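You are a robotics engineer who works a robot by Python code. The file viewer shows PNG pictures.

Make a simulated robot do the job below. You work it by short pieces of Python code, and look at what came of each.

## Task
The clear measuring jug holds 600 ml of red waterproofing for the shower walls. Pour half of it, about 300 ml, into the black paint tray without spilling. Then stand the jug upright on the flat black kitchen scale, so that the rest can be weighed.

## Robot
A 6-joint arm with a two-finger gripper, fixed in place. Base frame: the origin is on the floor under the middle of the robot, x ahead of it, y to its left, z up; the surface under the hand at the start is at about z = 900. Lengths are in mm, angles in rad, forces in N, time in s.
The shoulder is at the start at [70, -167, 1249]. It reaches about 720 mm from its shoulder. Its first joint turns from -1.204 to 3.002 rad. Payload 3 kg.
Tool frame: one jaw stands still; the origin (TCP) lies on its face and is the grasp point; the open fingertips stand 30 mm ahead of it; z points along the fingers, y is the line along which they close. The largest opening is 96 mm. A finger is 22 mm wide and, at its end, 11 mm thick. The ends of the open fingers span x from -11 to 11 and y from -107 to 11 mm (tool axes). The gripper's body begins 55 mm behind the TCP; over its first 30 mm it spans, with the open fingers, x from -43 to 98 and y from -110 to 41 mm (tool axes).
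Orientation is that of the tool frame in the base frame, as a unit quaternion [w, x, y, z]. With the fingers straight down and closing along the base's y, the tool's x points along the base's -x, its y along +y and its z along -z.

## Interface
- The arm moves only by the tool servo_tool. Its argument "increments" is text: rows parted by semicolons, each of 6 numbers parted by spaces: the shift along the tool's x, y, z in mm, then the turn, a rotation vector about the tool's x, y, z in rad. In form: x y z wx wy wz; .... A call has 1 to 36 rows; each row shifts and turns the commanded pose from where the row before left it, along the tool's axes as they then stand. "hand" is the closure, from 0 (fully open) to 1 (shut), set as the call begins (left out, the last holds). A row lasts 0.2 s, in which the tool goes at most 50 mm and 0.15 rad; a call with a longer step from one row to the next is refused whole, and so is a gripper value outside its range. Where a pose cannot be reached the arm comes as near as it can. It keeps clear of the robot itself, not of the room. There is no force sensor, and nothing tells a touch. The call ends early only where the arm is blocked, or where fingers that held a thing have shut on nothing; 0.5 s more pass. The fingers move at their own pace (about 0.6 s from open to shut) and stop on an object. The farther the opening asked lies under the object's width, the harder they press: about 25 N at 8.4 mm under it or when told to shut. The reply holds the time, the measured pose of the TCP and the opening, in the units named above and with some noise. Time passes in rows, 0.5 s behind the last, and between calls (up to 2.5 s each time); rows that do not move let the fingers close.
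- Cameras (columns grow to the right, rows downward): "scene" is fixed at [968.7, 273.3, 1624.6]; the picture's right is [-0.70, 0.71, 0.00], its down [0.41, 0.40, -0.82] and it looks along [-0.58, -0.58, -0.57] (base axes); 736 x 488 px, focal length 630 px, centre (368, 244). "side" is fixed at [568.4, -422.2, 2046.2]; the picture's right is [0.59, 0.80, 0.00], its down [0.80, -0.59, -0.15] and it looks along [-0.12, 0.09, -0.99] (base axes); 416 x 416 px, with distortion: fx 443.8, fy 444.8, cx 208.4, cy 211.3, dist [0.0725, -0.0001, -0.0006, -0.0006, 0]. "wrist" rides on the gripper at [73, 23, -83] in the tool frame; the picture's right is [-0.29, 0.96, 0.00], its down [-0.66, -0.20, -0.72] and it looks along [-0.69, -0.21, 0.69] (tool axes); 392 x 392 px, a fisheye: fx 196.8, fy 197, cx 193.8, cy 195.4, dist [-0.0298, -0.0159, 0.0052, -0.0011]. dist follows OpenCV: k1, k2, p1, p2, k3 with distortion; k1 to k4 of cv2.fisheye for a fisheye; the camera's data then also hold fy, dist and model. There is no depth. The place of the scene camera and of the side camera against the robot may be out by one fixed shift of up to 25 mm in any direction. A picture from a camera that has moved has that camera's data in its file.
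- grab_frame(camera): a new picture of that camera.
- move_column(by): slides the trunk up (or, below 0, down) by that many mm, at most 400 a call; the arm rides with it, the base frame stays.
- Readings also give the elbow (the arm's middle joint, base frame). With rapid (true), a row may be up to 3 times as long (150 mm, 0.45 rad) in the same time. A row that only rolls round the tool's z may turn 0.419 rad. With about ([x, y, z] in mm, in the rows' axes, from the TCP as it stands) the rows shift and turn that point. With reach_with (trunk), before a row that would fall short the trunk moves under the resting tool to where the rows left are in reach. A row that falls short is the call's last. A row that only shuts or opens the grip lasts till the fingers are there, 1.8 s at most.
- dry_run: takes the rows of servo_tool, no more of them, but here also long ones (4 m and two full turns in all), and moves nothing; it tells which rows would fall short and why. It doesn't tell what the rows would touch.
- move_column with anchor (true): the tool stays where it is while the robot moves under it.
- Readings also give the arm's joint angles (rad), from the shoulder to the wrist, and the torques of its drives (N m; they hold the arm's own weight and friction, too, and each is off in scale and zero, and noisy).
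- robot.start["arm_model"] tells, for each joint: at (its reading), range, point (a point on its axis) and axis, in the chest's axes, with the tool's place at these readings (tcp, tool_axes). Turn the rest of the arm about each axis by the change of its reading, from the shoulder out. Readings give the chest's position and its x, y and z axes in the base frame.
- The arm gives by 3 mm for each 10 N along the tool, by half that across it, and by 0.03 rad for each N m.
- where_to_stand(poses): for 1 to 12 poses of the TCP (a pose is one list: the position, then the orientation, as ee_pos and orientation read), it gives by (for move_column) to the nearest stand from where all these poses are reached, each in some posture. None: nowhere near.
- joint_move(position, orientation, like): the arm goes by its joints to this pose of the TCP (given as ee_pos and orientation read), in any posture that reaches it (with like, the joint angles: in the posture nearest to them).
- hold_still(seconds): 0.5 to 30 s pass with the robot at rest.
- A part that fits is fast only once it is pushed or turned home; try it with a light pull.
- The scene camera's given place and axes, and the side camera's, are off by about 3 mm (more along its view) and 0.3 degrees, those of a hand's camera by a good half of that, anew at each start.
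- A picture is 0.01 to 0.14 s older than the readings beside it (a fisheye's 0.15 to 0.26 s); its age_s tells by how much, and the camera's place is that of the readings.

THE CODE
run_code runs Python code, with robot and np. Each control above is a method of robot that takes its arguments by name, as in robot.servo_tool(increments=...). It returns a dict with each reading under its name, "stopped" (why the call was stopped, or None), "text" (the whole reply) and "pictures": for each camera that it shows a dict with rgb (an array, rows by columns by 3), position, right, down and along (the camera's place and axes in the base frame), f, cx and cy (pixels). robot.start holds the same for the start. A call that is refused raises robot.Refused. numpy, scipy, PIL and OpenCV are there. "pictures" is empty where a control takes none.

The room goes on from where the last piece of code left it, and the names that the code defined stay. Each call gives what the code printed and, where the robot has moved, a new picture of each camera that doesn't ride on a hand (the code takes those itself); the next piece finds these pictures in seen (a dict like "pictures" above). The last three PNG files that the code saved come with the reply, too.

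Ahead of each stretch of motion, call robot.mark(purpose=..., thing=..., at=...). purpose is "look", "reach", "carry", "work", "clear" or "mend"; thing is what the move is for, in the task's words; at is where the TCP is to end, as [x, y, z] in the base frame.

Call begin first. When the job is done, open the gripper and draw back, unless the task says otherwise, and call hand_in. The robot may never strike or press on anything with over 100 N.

Request:
begin()

```text
The code runs in /workdir/runs/start0.
t: 0.0
ee_pos: [405.9, -376.0, 1219.9]
orientation: [0.0, 0.0, 1.0, 0.001]
grip_width: 96.4
joint angles: [-0.253, 2.306, 0.0, 1.325, -0.805, 1.485, 2.958]
joint torques: [8.23, 10.21, 0.1, -3.03, 0.72, 0.02, 0.04]
elbow: [140.8, -362.3, 1412.1]
trunk travel left (down, up): [-827.0, 113.0]
chest position: [1.0, -3.4, 1249.9]
chest axes: [[1.0, 0.0, -0.0005], [0.0, 1.0, 0.0026], [0.0005, -0.0026, 1.0]]
at 0 s; pictures: scene, side
```

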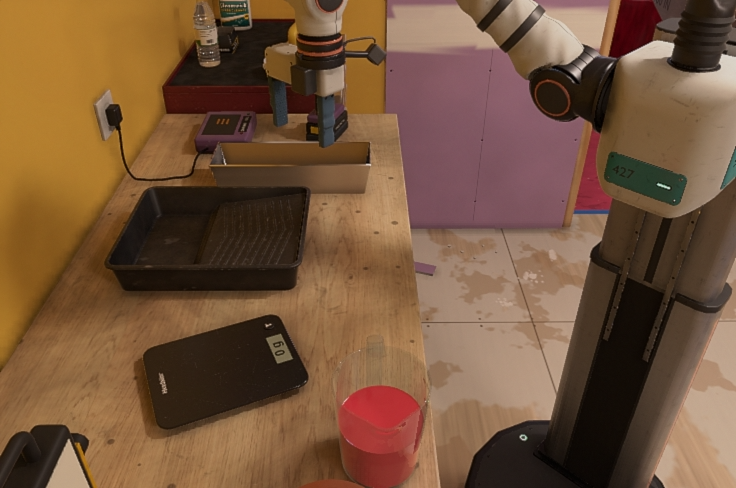

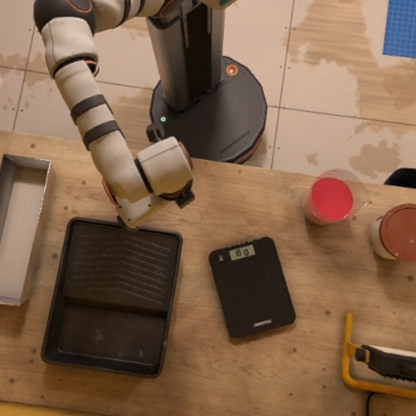

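```python
import numpy as np, cv2
from PIL import Image
S=robot.start
print({k:v for k,v in S.items() if k not in('pictures',)})
for k,p in S['pictures'].items(): print(k,{a:b for a,b in p.items() if a!='rgb'})
def crop(p,box,s,name):
    im=Image.fromarray(np.asarray(p['rgb'] if isinstance(p,dict) else p).astype(np.uint8)).crop(box)
    im=im.resize((im.width*s,im.height*s),Image.BICUBIC); im.save(name)
crop(S['pictures']['scene'],(300,310,460,488),6,'a.png')
crop(S['pictures']['side'],(280,150,416,270),7,'b.png')
w=robot.grab_frame(camera='wrist'); 
print({a:b for a,b in w['pictures']['wrist'].items() if a!='rgb'})
crop(w['pictures']['wrist'],(0,0,392,392),2,'c.png')
```

```text
{'stopped': None, 'text': 't: 0.0\nee_pos: [405.9, -376.0, 1219.9]\norientation: [0.0, 0.0, 1.0, 0.001]\ngrip_width: 96.4\njoint angles: [-0.253, 2.306, 0.0, 1.325, -0.805, 1.485, 2.958]\njoint torques: [8.23, 10.21, 0.1, -3.03, 0.72, 0.02, 0.04]\nelbow: [140.8, -362.3, 1412.1]\ntrunk travel left (down, up): [-827.0, 113.0]\nchest position: [1.0, -3.4, 1249.9]\nchest axes: [[1.0, 0.0, -0.0005], [0.0, 1.0, 0.0026], [0.0005, -0.0026, 1.0]]', 't': 0.0, 'ee_pos': [405.9, -376.0, 1219.9], 'orientation': [0.0, 0.0, 1.0, 0.001], 'grip_width': 96.4, 'joint angles': [-0.253, 2.306, 0.0, 1.325, -0.805, 1.485, 2.958], 'joint torques': [8.23, 10.21, 0.1, -3.03, 0.72, 0.02, 0.04], 'elbow': [140.8, -362.3, 1412.1], 'trunk travel left (down, up)': [-827.0, 113.0], 'chest position': [1.0, -3.4, 1249.9], 'chest axes': [[1.0, 0.0, -0.0005], [0.0, 1.0, 0.0026], [0.0005, -0.0026, 1.0]], 'arm_model': {'at': [-0.25377, 2.30628, 0.0, 1.32418, -0.80529, 1.48493, 2.95833], 'range': [[-1.15192, 2.96706], [-0.40143, 2.56563], [0.0, 0.0], [0.03491, 2.51327], [-2.86234, 2.86234], [-2.00713, 2.00713], [-3.00197, 3.00197]],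 'point': [[69.4, -99.4, 0.3], [69.4, -163.7, 0.4], [82.6, -221.9, 51.7], [140.2, -357.9, 164.6], [220.2, -392.8, 176.6], [404.7, -369.1, 161.5], [404.8, -369.3, 106.5]], 'axis': [[0.0, -1.0, 0.0026], [-0.9681, 0.0007, 0.2506], [0.0, 0.0, 0.0], [0.1859, 0.6728, 0.7161], [0.9798, -0.1812, -0.084], [0.1816, 0.9834, -0.0034], [0.0011, -0.0037, -1.0]], 'slides': [False, False, False, False, False, False, False], 'tcp': [404.9, -369.8, -28.5], 'tool_axes': [[-1.0, -0.0006, -0.0011], [-0.0006, 1.0, -0.0037], [0.0011, -0.0037, -1.0]]}}
scene {'position': array([ 968.7,  273.3, 1624.6]), 'right': array([-0.7026,  0.7116,  0.    ]), 'down': array([ 0.4082,  0.403 , -0.8191]), 'along': array([-0.5829, -0.5755, -0.5737]), 'f': 629.8, 'cx': 368.0, 'cy': 244.0, 'age_s': 0.04}
wrist {'position': array([ 333.2, -353.4, 1303.3]), 'right': array([0.2924, 0.9562, 0.0015]), 'down': array([ 0.6612, -0.2034,  0.722 ]), 'along': array([ 0.6908, -0.2101, -0.6918]), 'f': 196.8, 'cx': 193.8, 'cy': 195.4, 'fy': 197.0, 'dist': array([-0.0298, -0.0159,  0.0052, -0.0011]), 'model': 'fisheye', 'age_s': 0.166}
side {'position': array([ 568.4, -422.2, 2046.2]), 'right': array([0.5937, 0.8047, 0.    ]), 'down': array([ 0.7957, -0.587 , -0.1491]), 'along': array([-0.12  ,  0.0885, -0.9888]), 'f': 443.8, 'cx': 208.4, 'cy': 211.3, 'fy': 444.8, 'dist': array([ 0.0725, -0.0001, -0.0006, -0.0006,  0.    ]), 'model': 'radial', 'age_s': 0.026}
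{'position': array([ 333.2, -353.4, 1303.3]), 'right': array([0.2924, 0.9562, 0.0015]), 'down': array([ 0.6612, -0.2034,  0.722 ]), 'along': array([ 0.6908, -0.2101, -0.6918]), 'f': 196.8, 'cx': 193.8, 'cy': 195.4, 'fy': 197.0, 'dist': array([-0.0298, -0.0159,  0.0052, -0.0011]), 'model': 'fisheye', 'age_s': 0.166}
at 0 s; pictures: a.png, b.png, c.png
```

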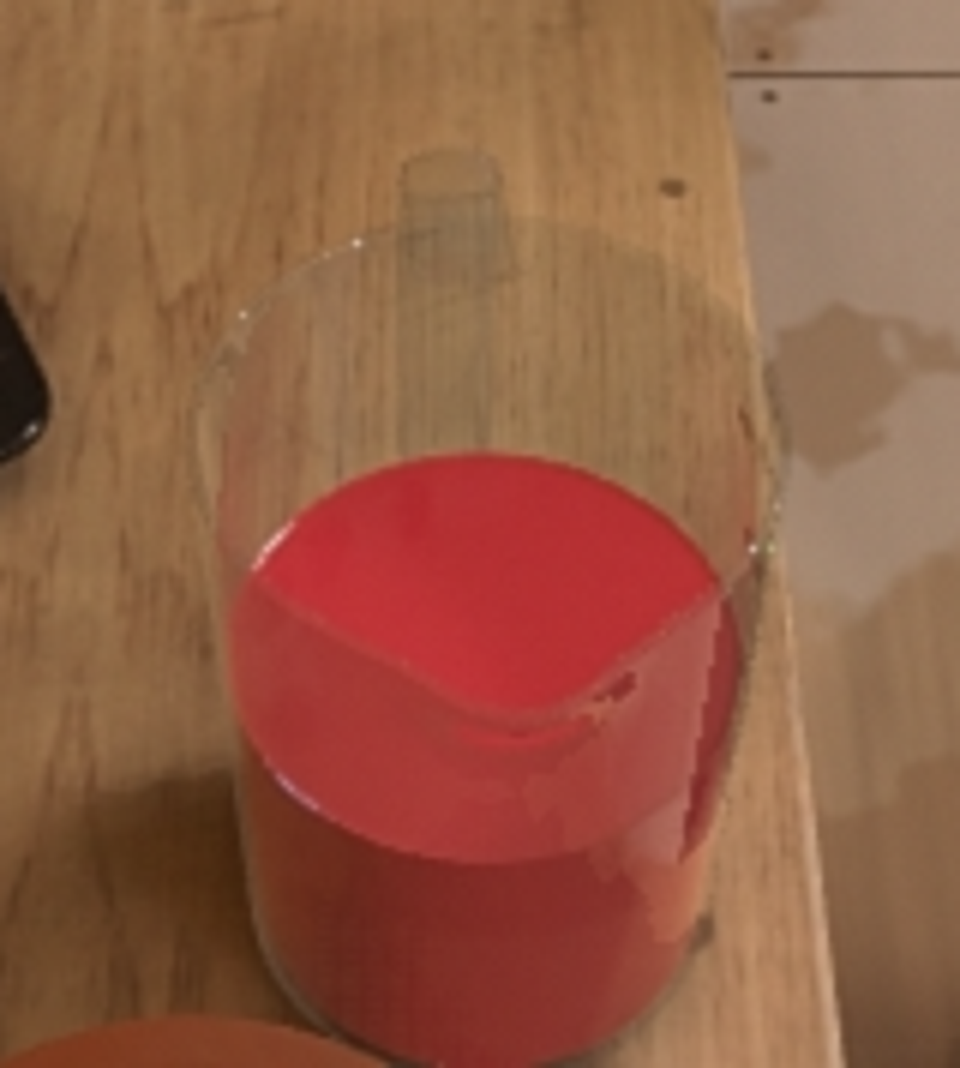

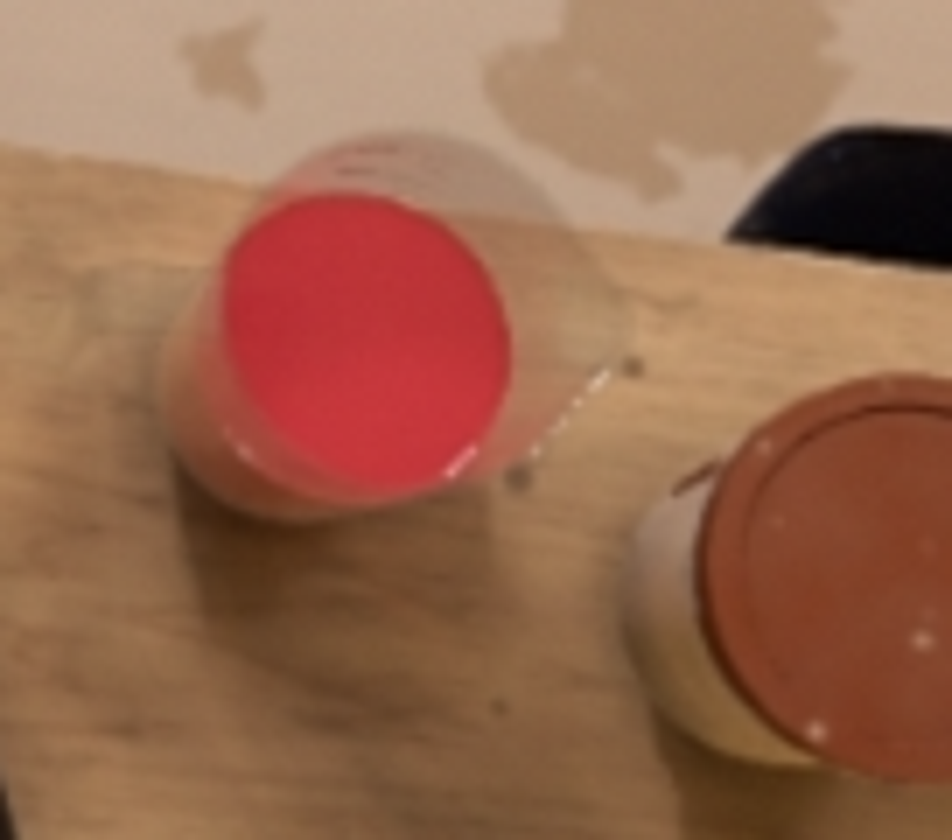

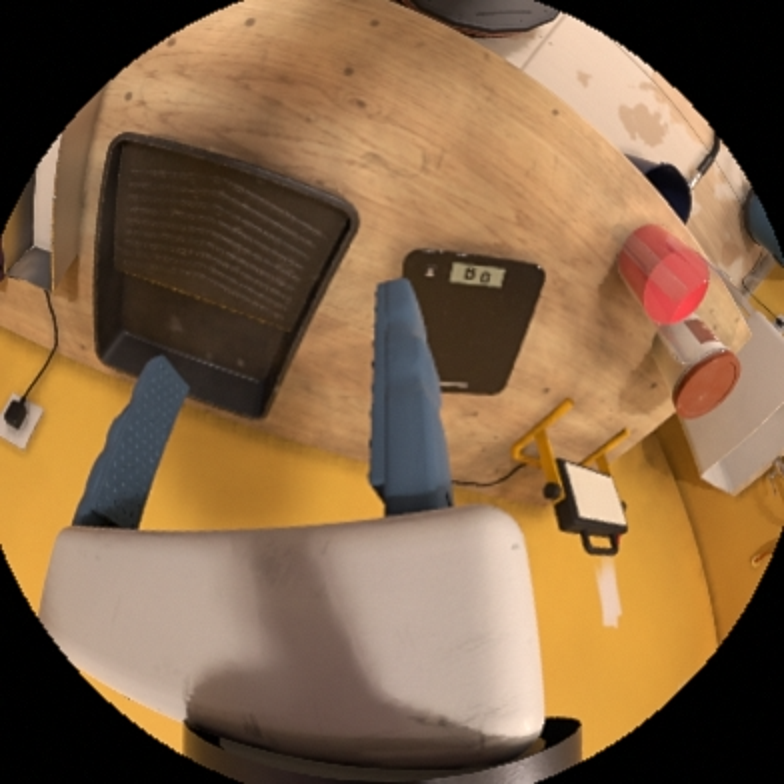

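```python
from scipy.spatial.transform import Rotation as Rot
from scipy.optimize import least_squares
def avg(cam,n=12):
    ps=[robot.grab_frame(camera=cam)['pictures'][cam] for i in range(n)]
    p=dict(ps[-1]); p['rgb']=np.mean([q['rgb'].astype(float) for q in ps],0)
    for k in('position','right','down','along'): p[k]=np.mean([q[k] for q in ps],0)
    return p
A={c:avg(c) for c in('scene','side','wrist')}
def proj(p,X):
    X=np.atleast_2d(np.array(X,float))-p['position']
    x=X@p['right'];y=X@p['down'];z=X@p['along']
    m=p.get('model');fy=p.get('fy',p['f'])
    if m=='fisheye':
        r=np.hypot(x,y);th=np.arctan2(r,z);k=p['dist']
        td=th*(1+k[0]*th**2+k[1]*th**4+k[2]*th**6+k[3]*th**8)
        a=x/r*td;b=y/r*td
    else:
        a=x/z;b=y/z
        if m=='radial':
            k=p['dist'];r2=a*a+b*b;s=1+k[0]*r2+k[1]*r2**2+k[4]*r2**3
            a,b=a*s+2*k[2]*a*b+k[3]*(r2+2*a*a),b*s+k[2]*(r2+2*b*b)+2*k[3]*a*b
    return np.c_[p['cx']+p['f']*a,p['cy']+fy*b]
def ray(p,u,v):
    m=p.get('model');fy=p.get('fy',p['f'])
    K=np.array([[p['f'],0,p['cx']],[0,fy,p['cy']],[0,0,1]])
    if m=='fisheye':
        a=(u-p['cx'])/p['f'];b=(v-p['cy'])/fy;td=np.hypot(a,b);th=td;k=p['dist']
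        for i in range(30): th=td/(1+k[0]*th**2+k[1]*th**4+k[2]*th**6+k[3]*th**8)
        d=np.array([a/td*np.sin(th),b/td*np.sin(th),np.cos(th)])
    elif m=='radial':
        q=cv2.undistortPoints(np.array([[[u,v]]],float),K,np.array(p['dist']))[0,0];d=np.array([q[0],q[1],1])
    else: d=np.array([(u-p['cx'])/p['f'],(v-p['cy'])/fy,1])
    d=d[0]*p['right']+d[1]*p['down']+d[2]*p['along']
    return d/np.linalg.norm(d)
def onz(p,u,v,z):
    d=ray(p,u,v);return p['position']+d*(z-p['position'][2])/d[2]
def tri(*obs):
    M=np.zeros((3,3));b=np.zeros(3);L=[]
    for p,u,v in obs:
        d=ray(p,u,v);P=np.eye(3)-np.outer(d,d);M+=P;b+=P@p['position'];L.append((P,p['position']))
    X=np.linalg.solve(M,b)
    return X.round(1),[round(float(np.linalg.norm(P@(X-o))),1) for P,o in L]
from PIL import ImageDraw
def show(p,box,s,name,gain=1,gamma=1,pts=None,lines=None,grid=10,sharp=0):
    a=np.asarray(p['rgb'],float)
    if sharp: a=a+sharp*(a-cv2.GaussianBlur(a,(0,0),3))
    a=np.clip(255*(np.clip(a*gain,0,255)/255)**gamma,0,255).astype(np.uint8)
    im=Image.fromarray(a).crop(box);im=im.resize((im.width*s,im.height*s),Image.BICUBIC)
    d=ImageDraw.Draw(im)
    T=lambda u,v:((u+.5-box[0])*s,(v+.5-box[1])*s)
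    if grid:
        for u in range((box[0]//grid+1)*grid,box[2],grid):
            x,_=T(u,0);d.line([x,0,x,6],fill='cyan');d.text((x-8,8),str(u),fill='cyan')
        for v in range((box[1]//grid+1)*grid,box[3],grid):
            _,y=T(0,v);d.line([0,y,6,y],fill='cyan');d.text((8,y-5),str(v),fill='cyan')
    if pts is not None:
        for u,v in proj(p,pts):
            x,y=T(u,v);d.ellipse([x-1.2,y-1.2,x+1.2,y+1.2],fill='lime')
    for L in lines or []:
        d.line([T(u,v) for u,v in proj(p,L)],fill='cyan')
    im.save(name)
show(A['scene'],(90,130,460,488),3,'a.png',gamma=.7,grid=20)
show(A['side'],(20,150,416,400),3,'b.png',gamma=.7,grid=20)
show(A['wrist'],(20,40,392,240),3,'c.png',gamma=.7,grid=20)
```

```text
at 0 s; pictures: a.png, b.png, c.png
```

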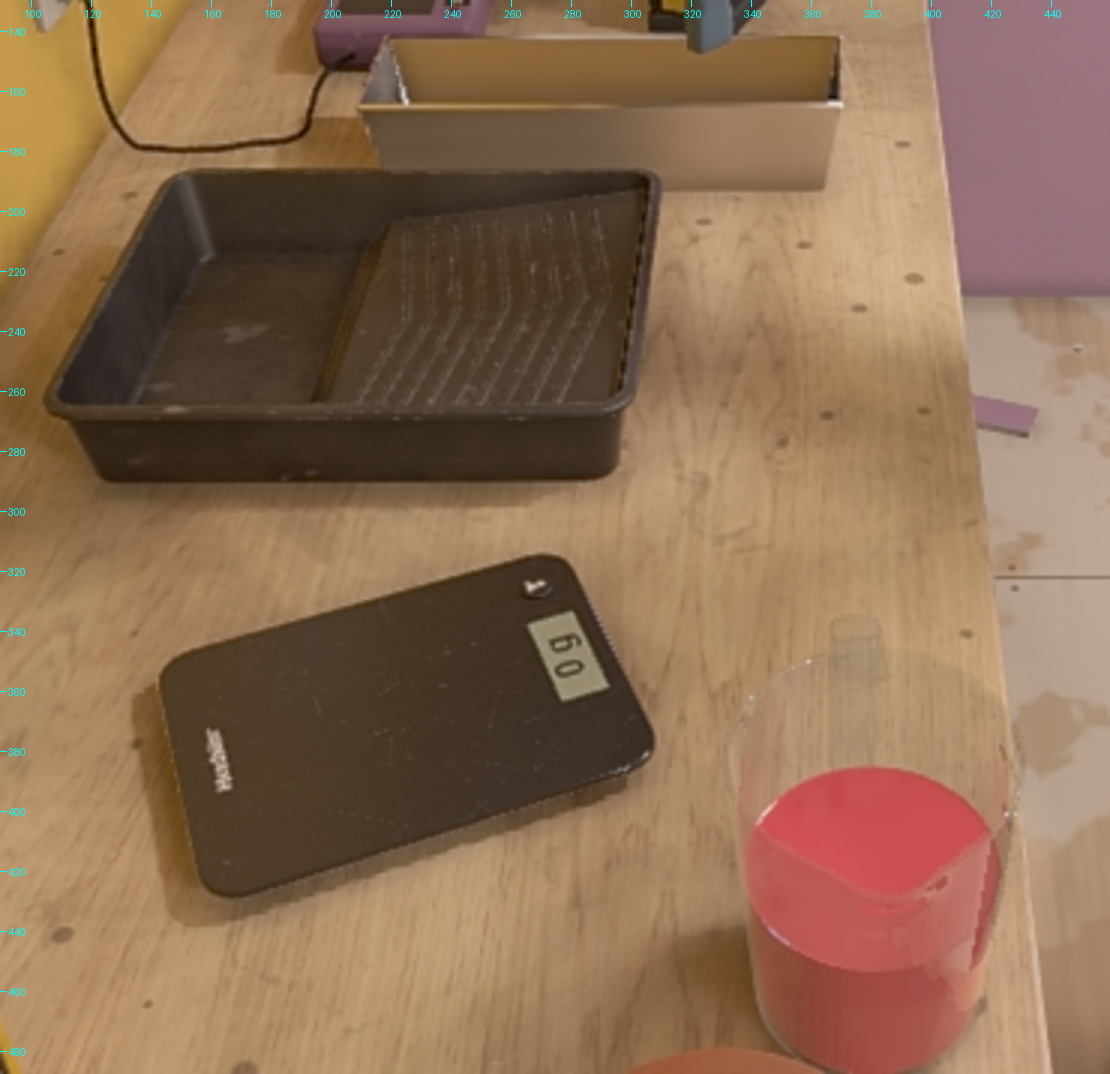

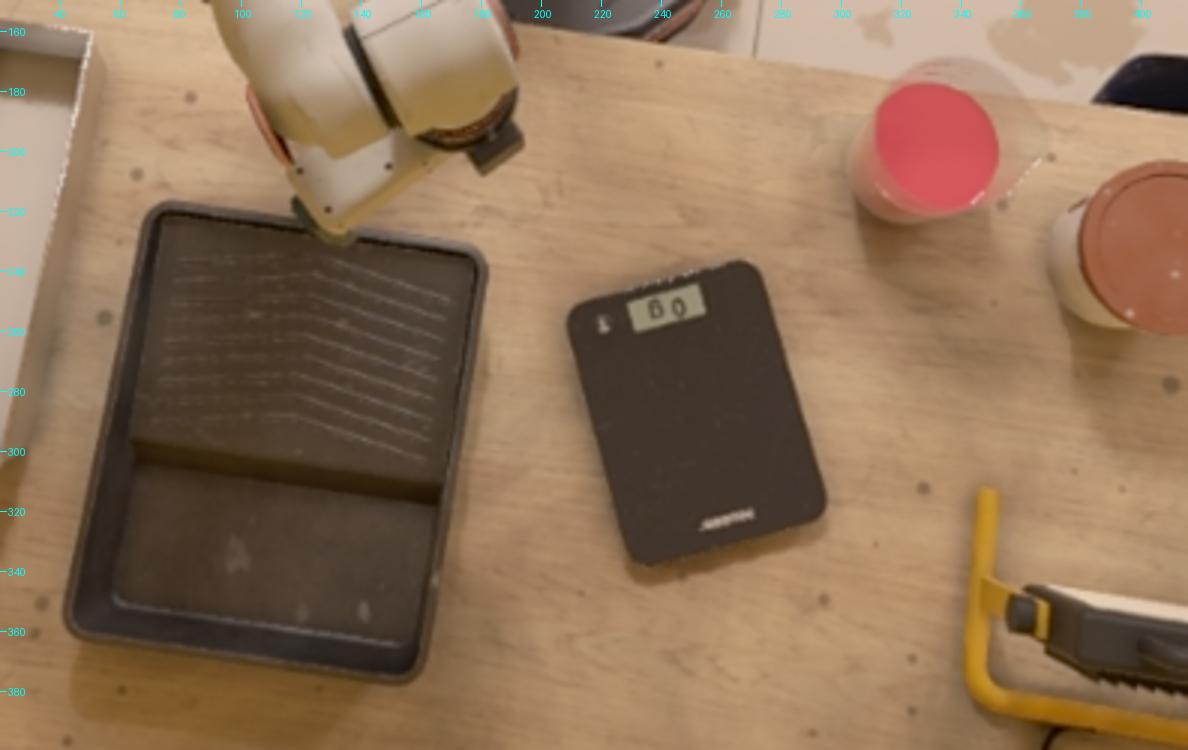

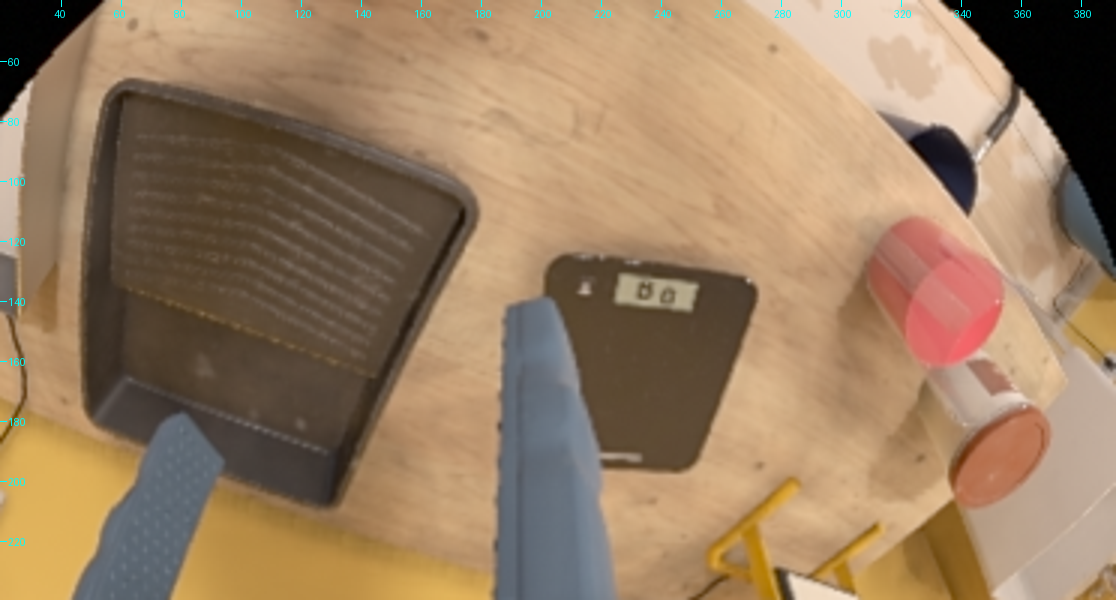

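```python
show(A['scene'],(245,305,320,390),10,'a.png',gamma=.7,grid=5)
show(A['side'],(200,225,285,275),11,'b.png',gamma=.7,grid=5)
show(A['wrist'],(180,110,280,165),11,'c.png',gamma=.7,grid=5)
```

```text
at 0 s; pictures: a.png, b.png, c.png
```

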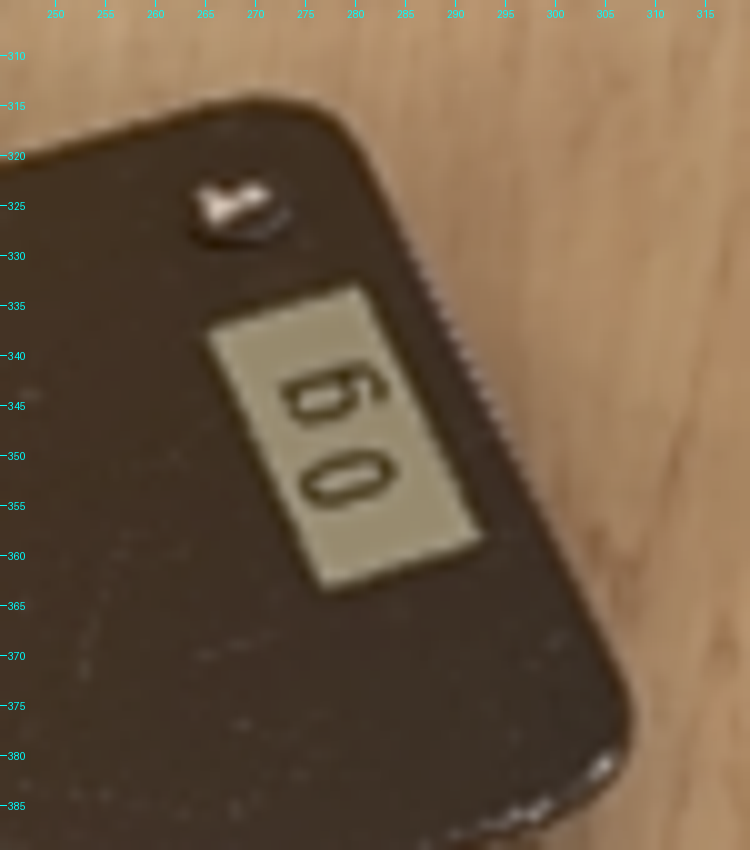

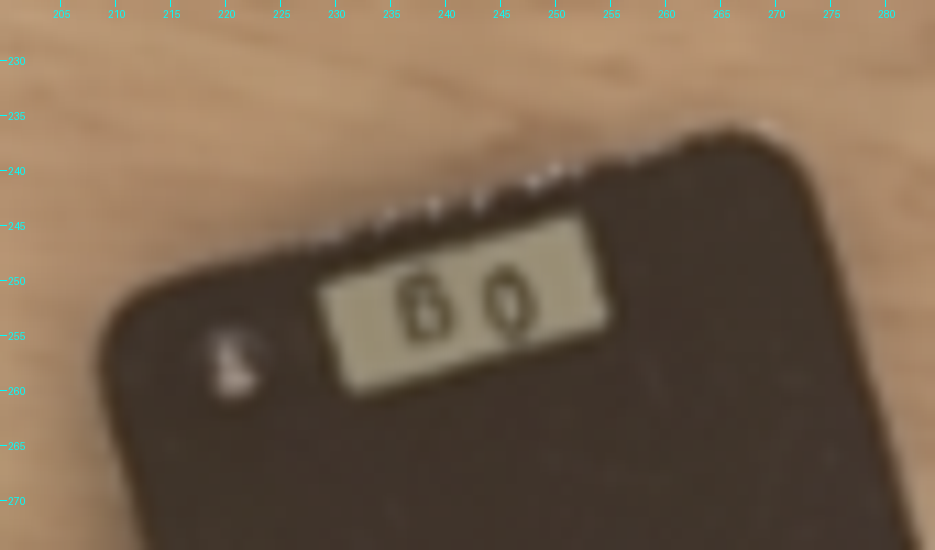

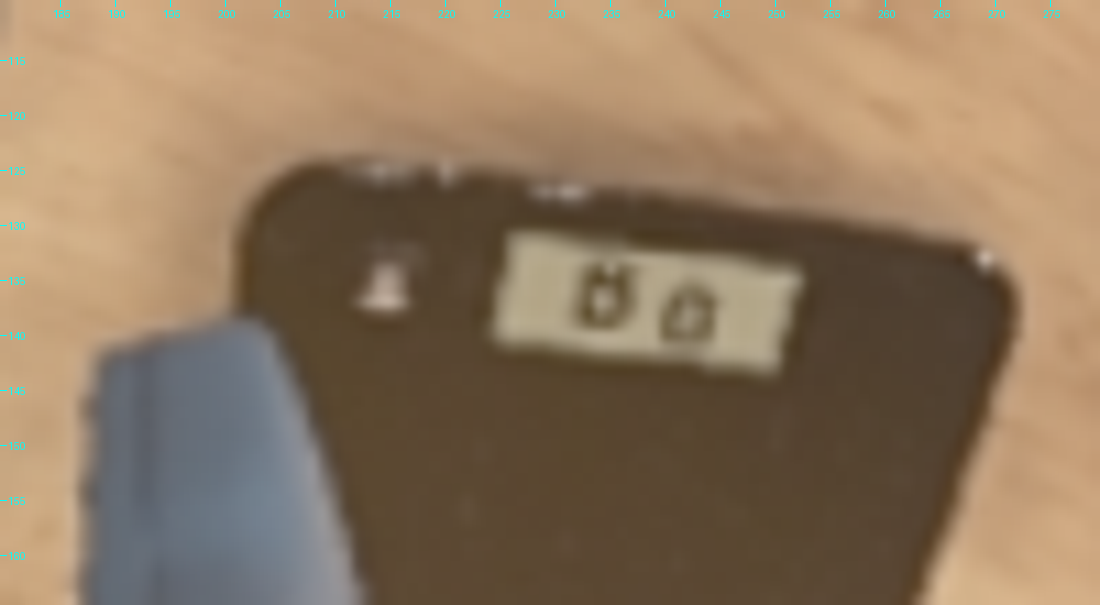

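```python
sc,sd,wr=A['scene'],A['side'],A['wrist']
M=[((280.3,332.8),(228.2,250.3),(225.6,130.5)),((265,337.5),(231,260.6),(223.9,140.7)),((276.7,363.7),(255.1,254),(250,143.4)),((293,358.4),(252.2,243.8),(252.5,134)),
((167,240),(98.5,334),(88,161)),((411,340.7),(239,170.7),(277,55.5)),((110,441),(294,349.3),(272.3,194.3)),((171,486),(327,312),None),((324,203.3),(65,207.3),None),((357.5,211),(83,182),None)]
for a,b,c in M:
    X=tri((sc,*a),(sd,*b));print(X, None if c is None else (proj(wr,X[0]).round(1),c,tri((sc,*a),(wr,*c)),tri((sd,*b),(wr,*c))))
tcp=np.array(S['ee_pos'])
pts=[tcp+[x,y,-30] for x in(-11,11) for y in(0,11,-96,-107)]
show(sc,(255,60,400,160),7,'a.png',pts=pts,gamma=.7)
```

```text
(array([ 542.5, -341.8,  938.2]), [0.5, 0.5]) (array([[227.9, 134.7]]), (225.6, 130.5), (array([ 537.3, -346.1,  930.8]), [2.5, 2.5]), (array([ 541.5, -342.1,  920. ]), [1.9, 1.9]))
(array([ 566.4, -351.1,  937.8]), [0.2, 0.2]) (array([[225.9, 144.7]]), (223.9, 140.7), (array([ 561.3, -355. ,  930.8]), [2.3, 2.3]), (array([ 566.4, -351.6,  919.9]), [1.6, 1.6]))
(array([ 589.1, -293.2,  938.3]), [0.0, 0.0]) (array([[252.7, 147.8]]), (250, 143.4), (array([ 583.4, -298. ,  929.8]), [2.2, 2.2]), (array([ 589.5, -292.8,  918.1]), [1.9, 1.9]))
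(array([ 564.9, -283.9,  938.7]), [0.3, 0.3]) (array([[255.4, 138.1]]), (252.5, 134), (array([ 559.5, -289. ,  930.6]), [1.8, 1.8]), (array([ 564.8, -283.5,  919.5]), [2.2, 2.2]))
(array([ 519.6, -717.8,  923.2]), [4.1, 4.1]) (array([[ 85.3, 167. ]]), (88, 161), (array([ 517.5, -719.3,  912.1]), [10.0, 10.0]), (array([ 516.3, -721.2,  897.6]), [2.1, 2.1]))
(array([ 394.4, -195. ,  919.3]), [1.5, 1.5]) (array([[280.9,  56.4]]), (277, 55.5), (array([ 392. , -200.2,  913.5]), [1.2, 1.2]), (array([ 392.7, -194. ,  903.8]), [3.5, 3.5]))
(array([ 827.1, -354.8,  921.3]), [0.4, 0.4]) (array([[239.1, 211.6]]), (272.3, 194.3), (array([ 807.8, -278.7,  944.9]), [50.1, 50.1]), (array([ 819.3, -296.2,  897.8]), [58.9, 58.9]))
(array([ 805.8, -235.2,  922.4]), [0.2, 0.2]) None
(array([ 206.7, -610.6,  917.4]), [1.3, 1.3]) None
(array([ 178.7, -536.8,  917.7]), [0.8, 0.8]) None
at 0 s; pictures: a.png
```

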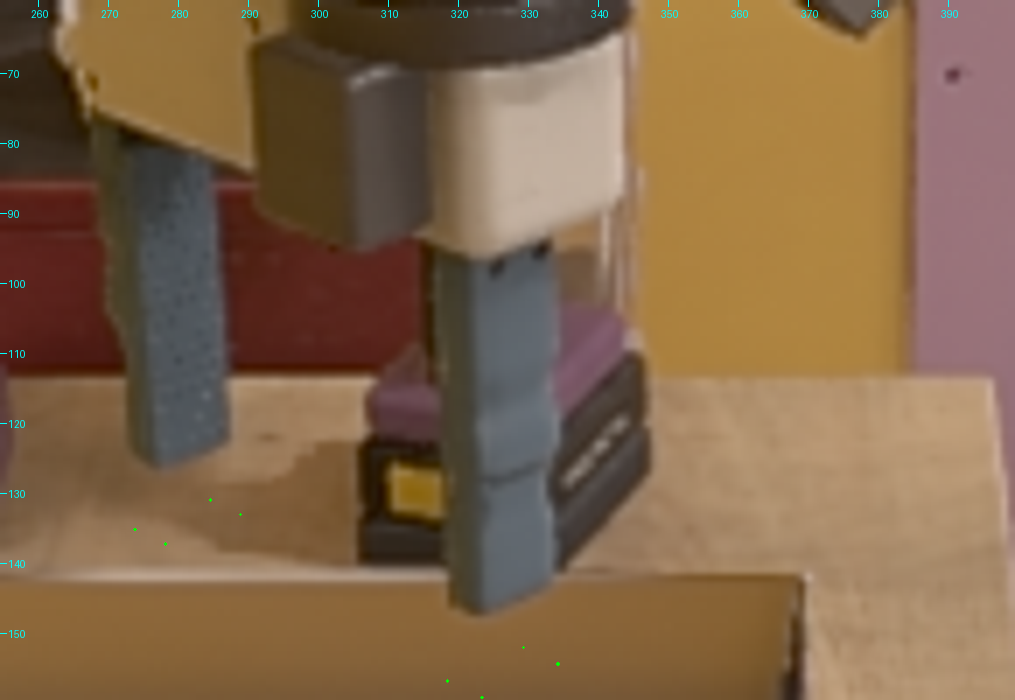

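```python
M=[((280.3,332.8),(228.2,250.3),(225.6,130.5)),((265,337.5),(231,260.6),(223.9,140.7)),((276.7,363.7),(255.1,254),(250,143.4)),((293,358.4),(252.2,243.8),(252.5,134)),
((411,340.7),(239,170.7),(277,55.5)),((110,441),(294,349.3),None),((171,486),(327,312),(272.3,194.3)),((324,203.3),(65,207.3),None),((357.5,211),(83,182),None),(None,(140.7,353),(119.5,180.7))]
known=[(tcp+[11,0,-30],(318.5,145.6)),(tcp+[11,11,-30],(322.7,147.7)),(tcp+[-11,11,-30],(333.5,143.3)),(tcp+[11,-107,-30],(272.8,124.6)),(tcp+[11,-96,-30],(277,126.6)),(tcp+[-11,-96,-30],(287.4,122.8))]
def adj(p,t,r):
    q=dict(p);R=Rot.from_rotvec(r).as_matrix();q['position']=p['position']+t
    for k in('right','down','along'):q[k]=R@p[k]
    return q
def cams(x): return adj(sc,x[:3]+x[3:6],x[6:9]),adj(sd,x[:3]+x[9:12],x[12:15]),adj(wr,x[15:18],x[18:21])
def res(x):
    C=cams(x);r=[x[:3]/20,x[3:6]/2.5,x[6:9]/.004,x[9:12]/2.5,x[12:15]/.004,x[15:18]/1.5,x[18:21]/.003]
    P=x[22:].reshape(-1,3)
    for m,X in zip(M,P):
        for c,o in zip(C,m):
            if o is not None:r.append((proj(c,X)[0]-o)/.5)
    for X,o in known:r.append((proj(C[0],X)[0]-o)/.7)
    r.append((P[4:9,2]-x[21])/.3); r.append((P[:4,2]-P[:4,2].mean())/.2)
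    return np.concatenate(r)
x0=np.r_[np.zeros(21),900,np.concatenate([tri(*[(c,*o) for c,o in zip((sc,sd,wr),m) if o])[0] for m in M])]
o=least_squares(res,x0,x_scale='jac');cal=o.x;np.set_printoptions(suppress=True,precision=3,linewidth=150)
print(o.cost,cal[:22],cal[22:].reshape(-1,3))
def fix(name,p):
    if name=='scene':return adj(p,cal[:3]+cal[3:6],cal[6:9])
    if name=='side':return adj(p,cal[:3]+cal[9:12],cal[12:15])
    return p
SC,SD,WR=cams(cal)
show(SC,(320,325,445,488),6,'a.png',sharp=2.5,grid=10)
show(SD,(280,160,380,235),10,'b.png',sharp=2.5,grid=5)
show(WR,(290,100,380,215),9,'c.png',sharp=1.5,grid=5)
```

```text
4.7803650254365655 [  2.528   1.154 -20.17    0.621   0.386   1.041  -0.001   0.002  -0.002  -0.581  -0.368  -1.356  -0.002   0.002  -0.001  -0.27    0.319  -0.186
   0.001  -0.001   0.001 899.819] [[ 542.267 -342.971  918.37 ]
 [ 566.357 -352.022  918.378]
 [ 588.964 -294.076  918.38 ]
 [ 564.825 -284.905  918.394]
 [ 394.725 -195.468  899.81 ]
 [ 827.146 -356.792  899.838]
 [ 805.758 -237.385  899.805]
 [ 206.871 -610.601  899.819]
 [ 178.739 -536.798  899.821]
 [ 613.11  -660.675  901.739]]
at 0 s; pictures: a.png, b.png, c.png
```

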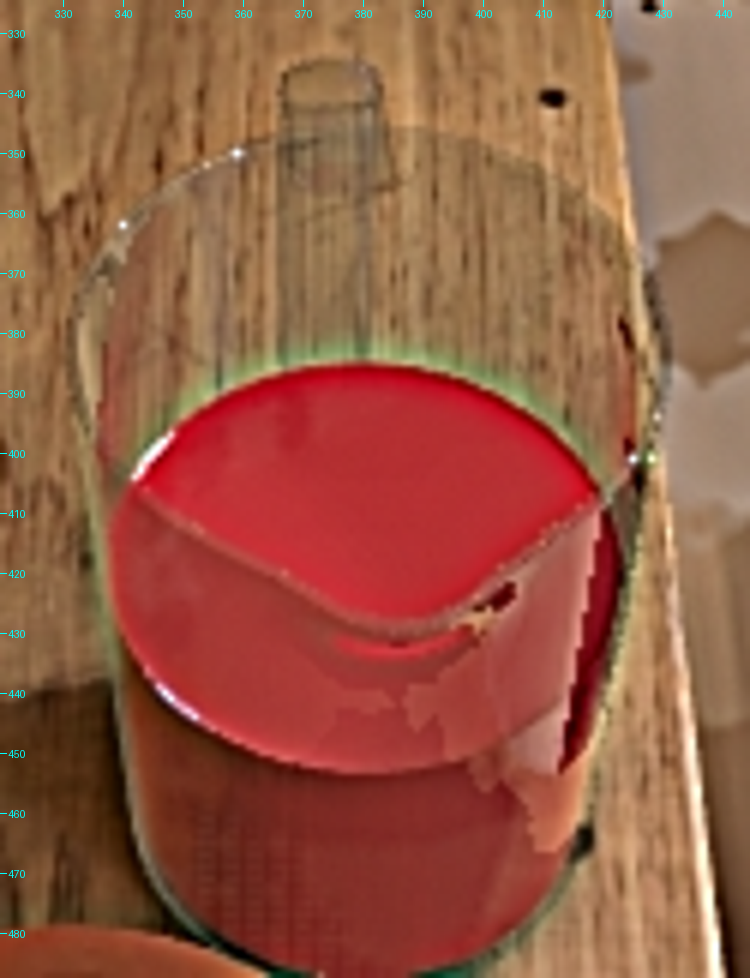

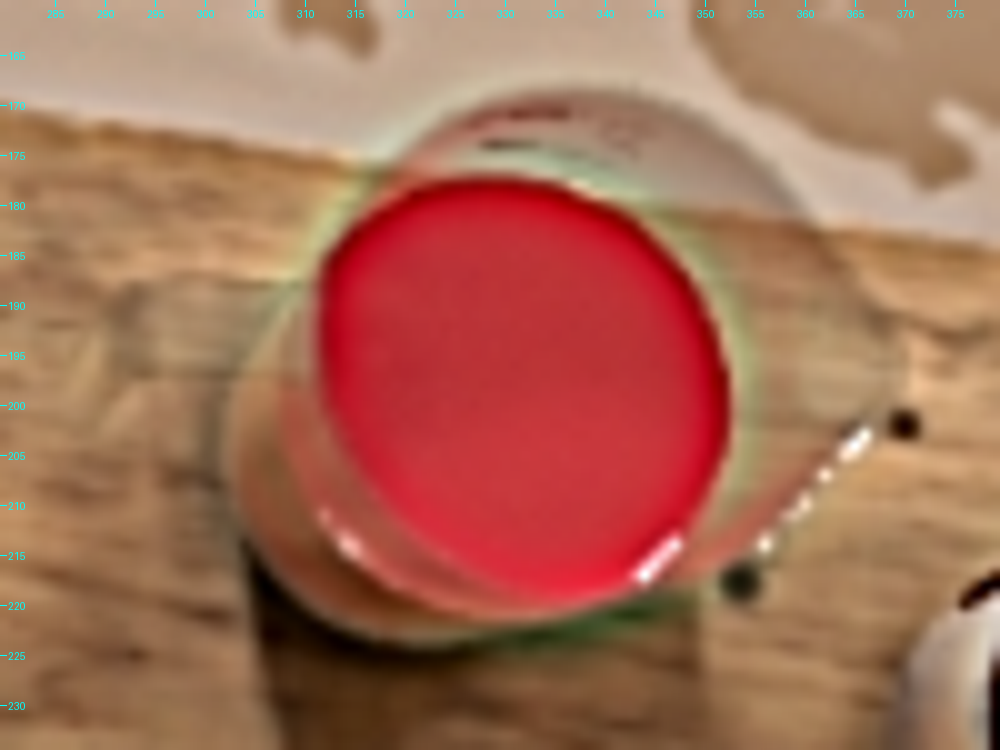

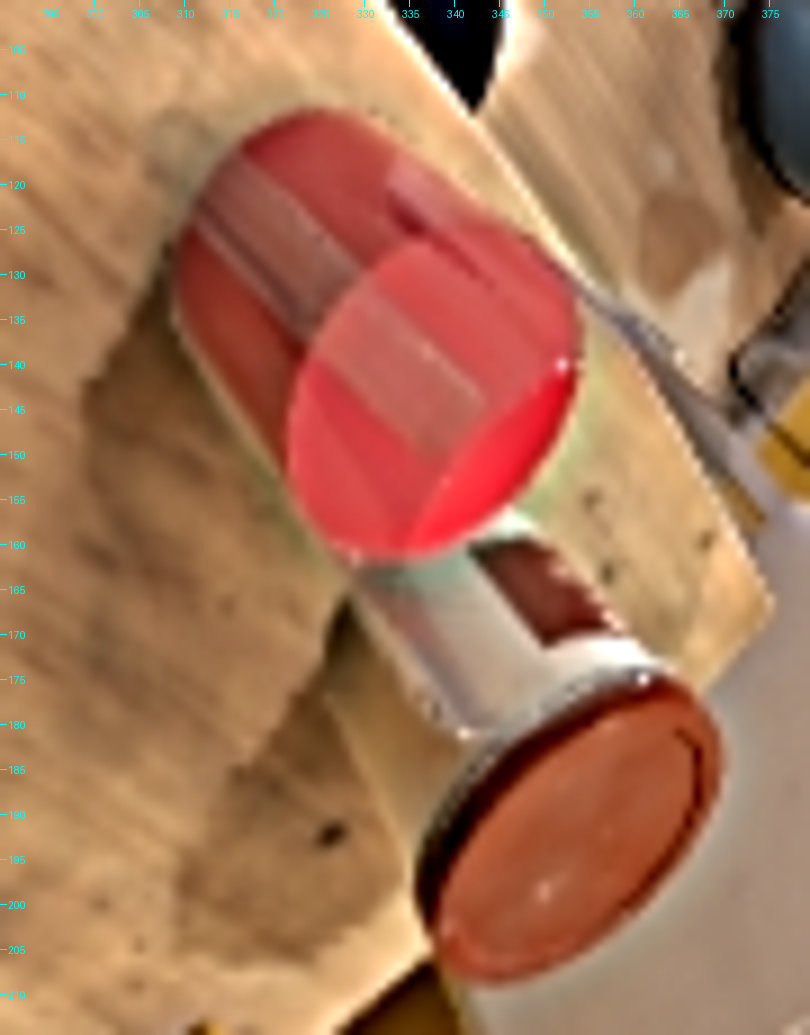

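```python
def fitcirc(obs,x0,zfix=None):
    def r(x):
        z=x[2] if zfix is None else zfix
        return [np.linalg.norm(onz(p,u,v,z)[:2]-x[:2])-x[3] for p,L in obs for u,v in L]
    o=least_squares(r,x0);return o.x,np.std(o.fun)
liq=fitcirc([(SC,[(380,385),(337.5,418),(380,453.3),(423,420),(350,394),(410,396.5),(350,443),(400,450)]),(SD,[(329,177),(352.5,199),(330,221),(307.3,199),(345,183.5),(314,214)]),(WR,[(321.5,149),(333,162),(354.3,137),(342,125.5),(327,135),(348,154)])],[570,-50,970,55])
rim=fitcirc([(SC,[(331.5,382),(431,385),(380,345.5),(359,349.5),(340,361.5),(410,353),(428,401)]),(SD,[(337,168.5),(320,175),(310.5,195),(355,176),(320,213.5)])],[570,-50,1050,60])
base=fitcirc([(SC,[(341,460),(345,471),(355,481),(405,481),(414,470)]),(SD,[(302,204),(321,224),(307,217)])],[570,-50,900,50],900)
print(liq,rim,base)
print('spout',tri((SC,386,430),(SD,369.5,195.5)))
print('handle top',tri((SC,374.5,338.5),(SD,296,192)),tri((SC,374.5,338.5),(WR,338,144)))
print('tray corners',tri((SC,310,187),(SD,69,216)),tri((SC,300,267),(SD,183,233)),tri((SC,103,267),(SD,159.5,379)),tri((SC,146,186),(SD,39,362)))
print('scale',[onz(SD,*q,918.4).round() for q in[(206.5,251.5),(271.5,234.5),(297,321.5),(230,340)]])
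print('tub',tri((SD,408,232),(WR,352.5,191.5)))
def circ(c,r,n=60): 
    a=np.linspace(0,2*np.pi,n);return np.c_[c[0]+r*np.cos(a),c[1]+r*np.sin(a),np.full(n,c[2])]
pts=np.vstack([circ(liq[0][:3],liq[0][3]),circ(rim[0][:3],rim[0][3]),circ([*base[0][:2],900],base[0][3])])
show(SC,(320,325,445,488),6,'a.png',sharp=1,pts=pts)
show(SD,(280,160,380,235),10,'b.png',sharp=1,pts=pts)
show(WR,(290,100,380,215),9,'c.png',sharp=1,pts=pts)
```

```text
(array([591.003, -79.532, 980.125,  52.877]), np.float64(0.8660371968449576)) (array([ 589.508,  -80.173, 1042.899,   59.232]), np.float64(1.3034451244418972)) (array([589.918, -80.666, 923.277,  49.174]), np.float64(0.6016842502672103))
spout (array([ 635.6,  -26.4, 1042.5]), [1.3, 1.3])
handle top (array([ 530.8, -147. , 1028.1]), [0.0, 0.0]) (array([ 540.9, -135.9, 1042.4]), [1.0, 1.0])
tray corners (array([ 248.8, -604.4,  959.5]), [0.1, 0.1]) (array([ 444.5, -407.7,  961.7]), [1.3, 1.3]) (array([ 680.4, -644.3,  963.5]), [2.0, 2.0]) (array([ 488.2, -840.2,  964.7]), [0.6, 0.6])
scale [array([ 513., -388.,  918.]), array([ 575., -232.,  918.]), array([ 777., -312.,  918.]), array([ 716., -468.,  918.])]
tub (array([ 754.3,    5. , 1001.9]), [1.0, 1.0])
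at 0 s; pictures: a.png, b.png, c.png
```

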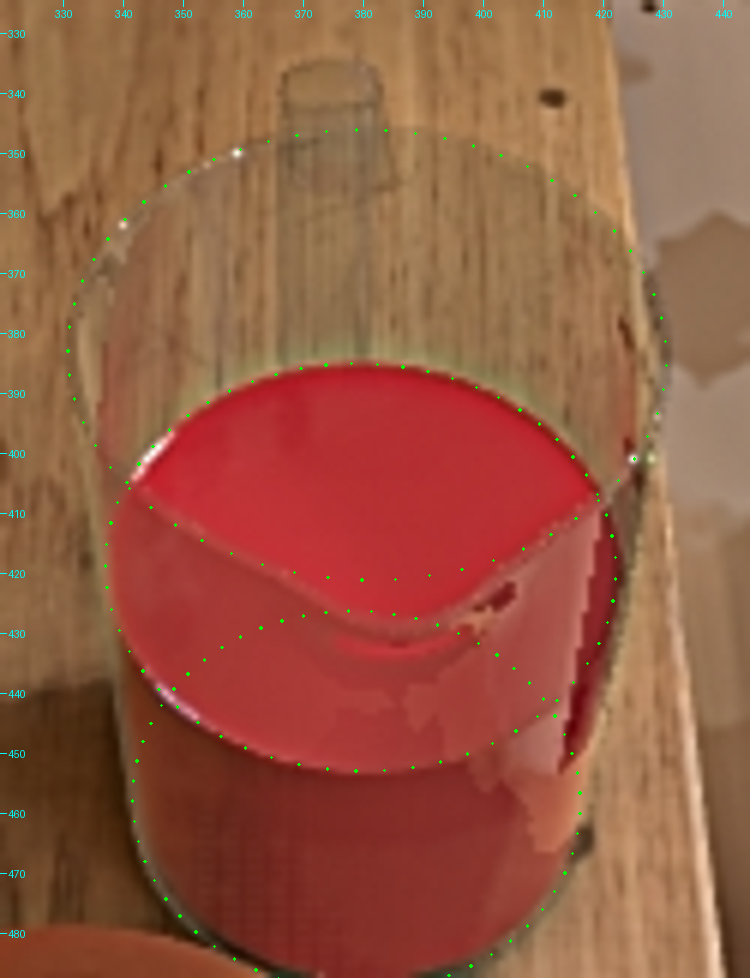

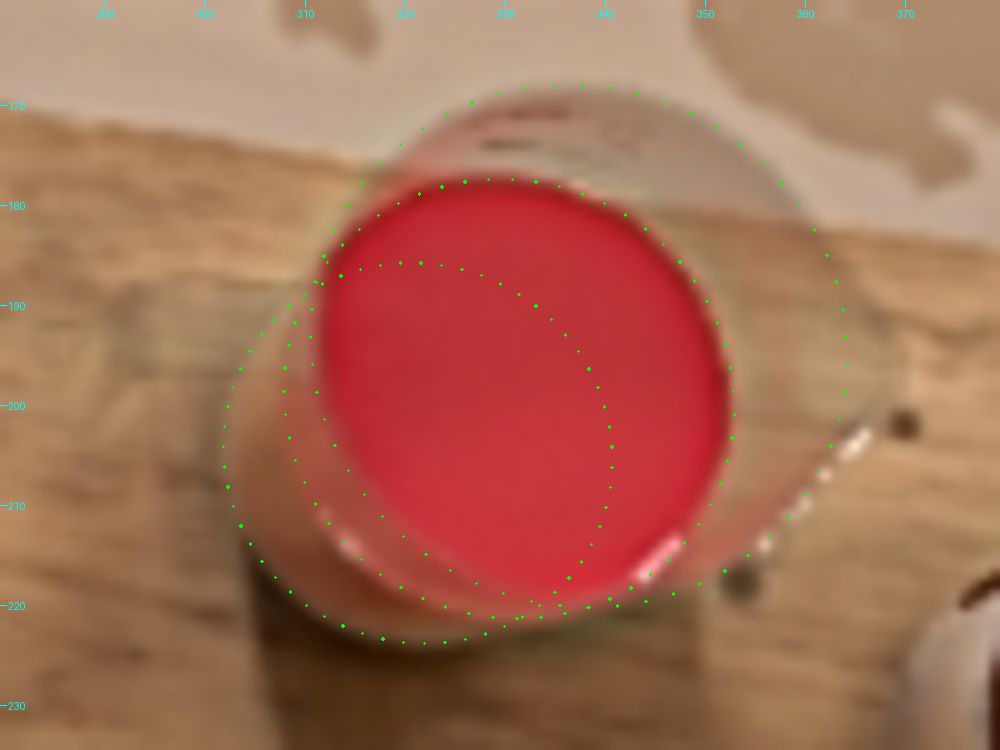

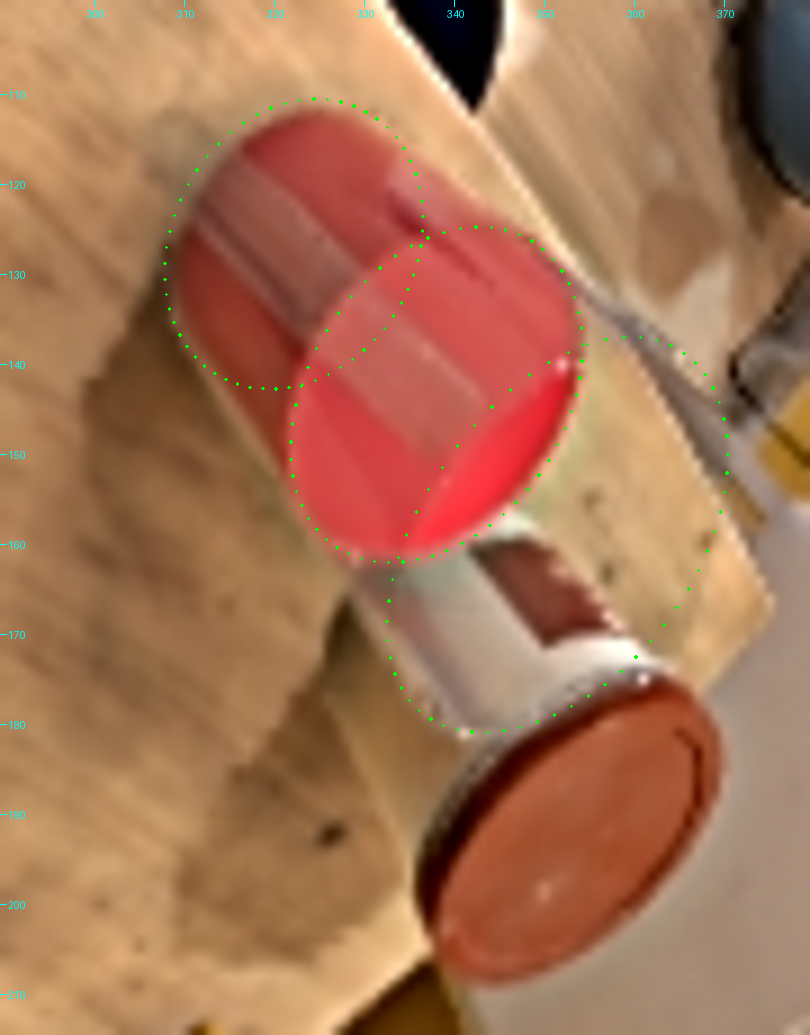

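```python
B={c:avg(c,40) for c in('scene','side','wrist')}
SC['rgb']=B['scene']['rgb'];SD['rgb']=B['side']['rgb'];WR['rgb']=B['wrist']['rgb']
def chroma(p,lo,hi):
    a=p['rgb'].astype(float)+1;q=dict(p);c=(a[...,2]+a[...,1])/a[...,0]/2
    q['rgb']=np.repeat(np.clip((c-lo)/(hi-lo),0,1)[...,None]*255,3,2);return q
for p,(u,v) in((SC,(350,335)),(SD,(285,200)),(WR,(300,115))):
    a=p['rgb'][v,u];print(a,(a[1]+a[2])/2/a[0])
show(chroma(SC,.52,.74),(320,320,445,420),8,'a.png',grid=5)
show(chroma(SD,.60,.74),(270,160,380,260),9,'b.png',grid=5)
show(WR,(290,100,360,170),14,'c.png',grid=5,sharp=.7)
```

```text
[147.225 104.45   67.025] 0.5823569366615725
[173.    133.175  96.075] 0.6625722543352601
[189.625 140.675  99.525] 0.6333553065260383
at 0 s; pictures: a.png, b.png, c.png
```

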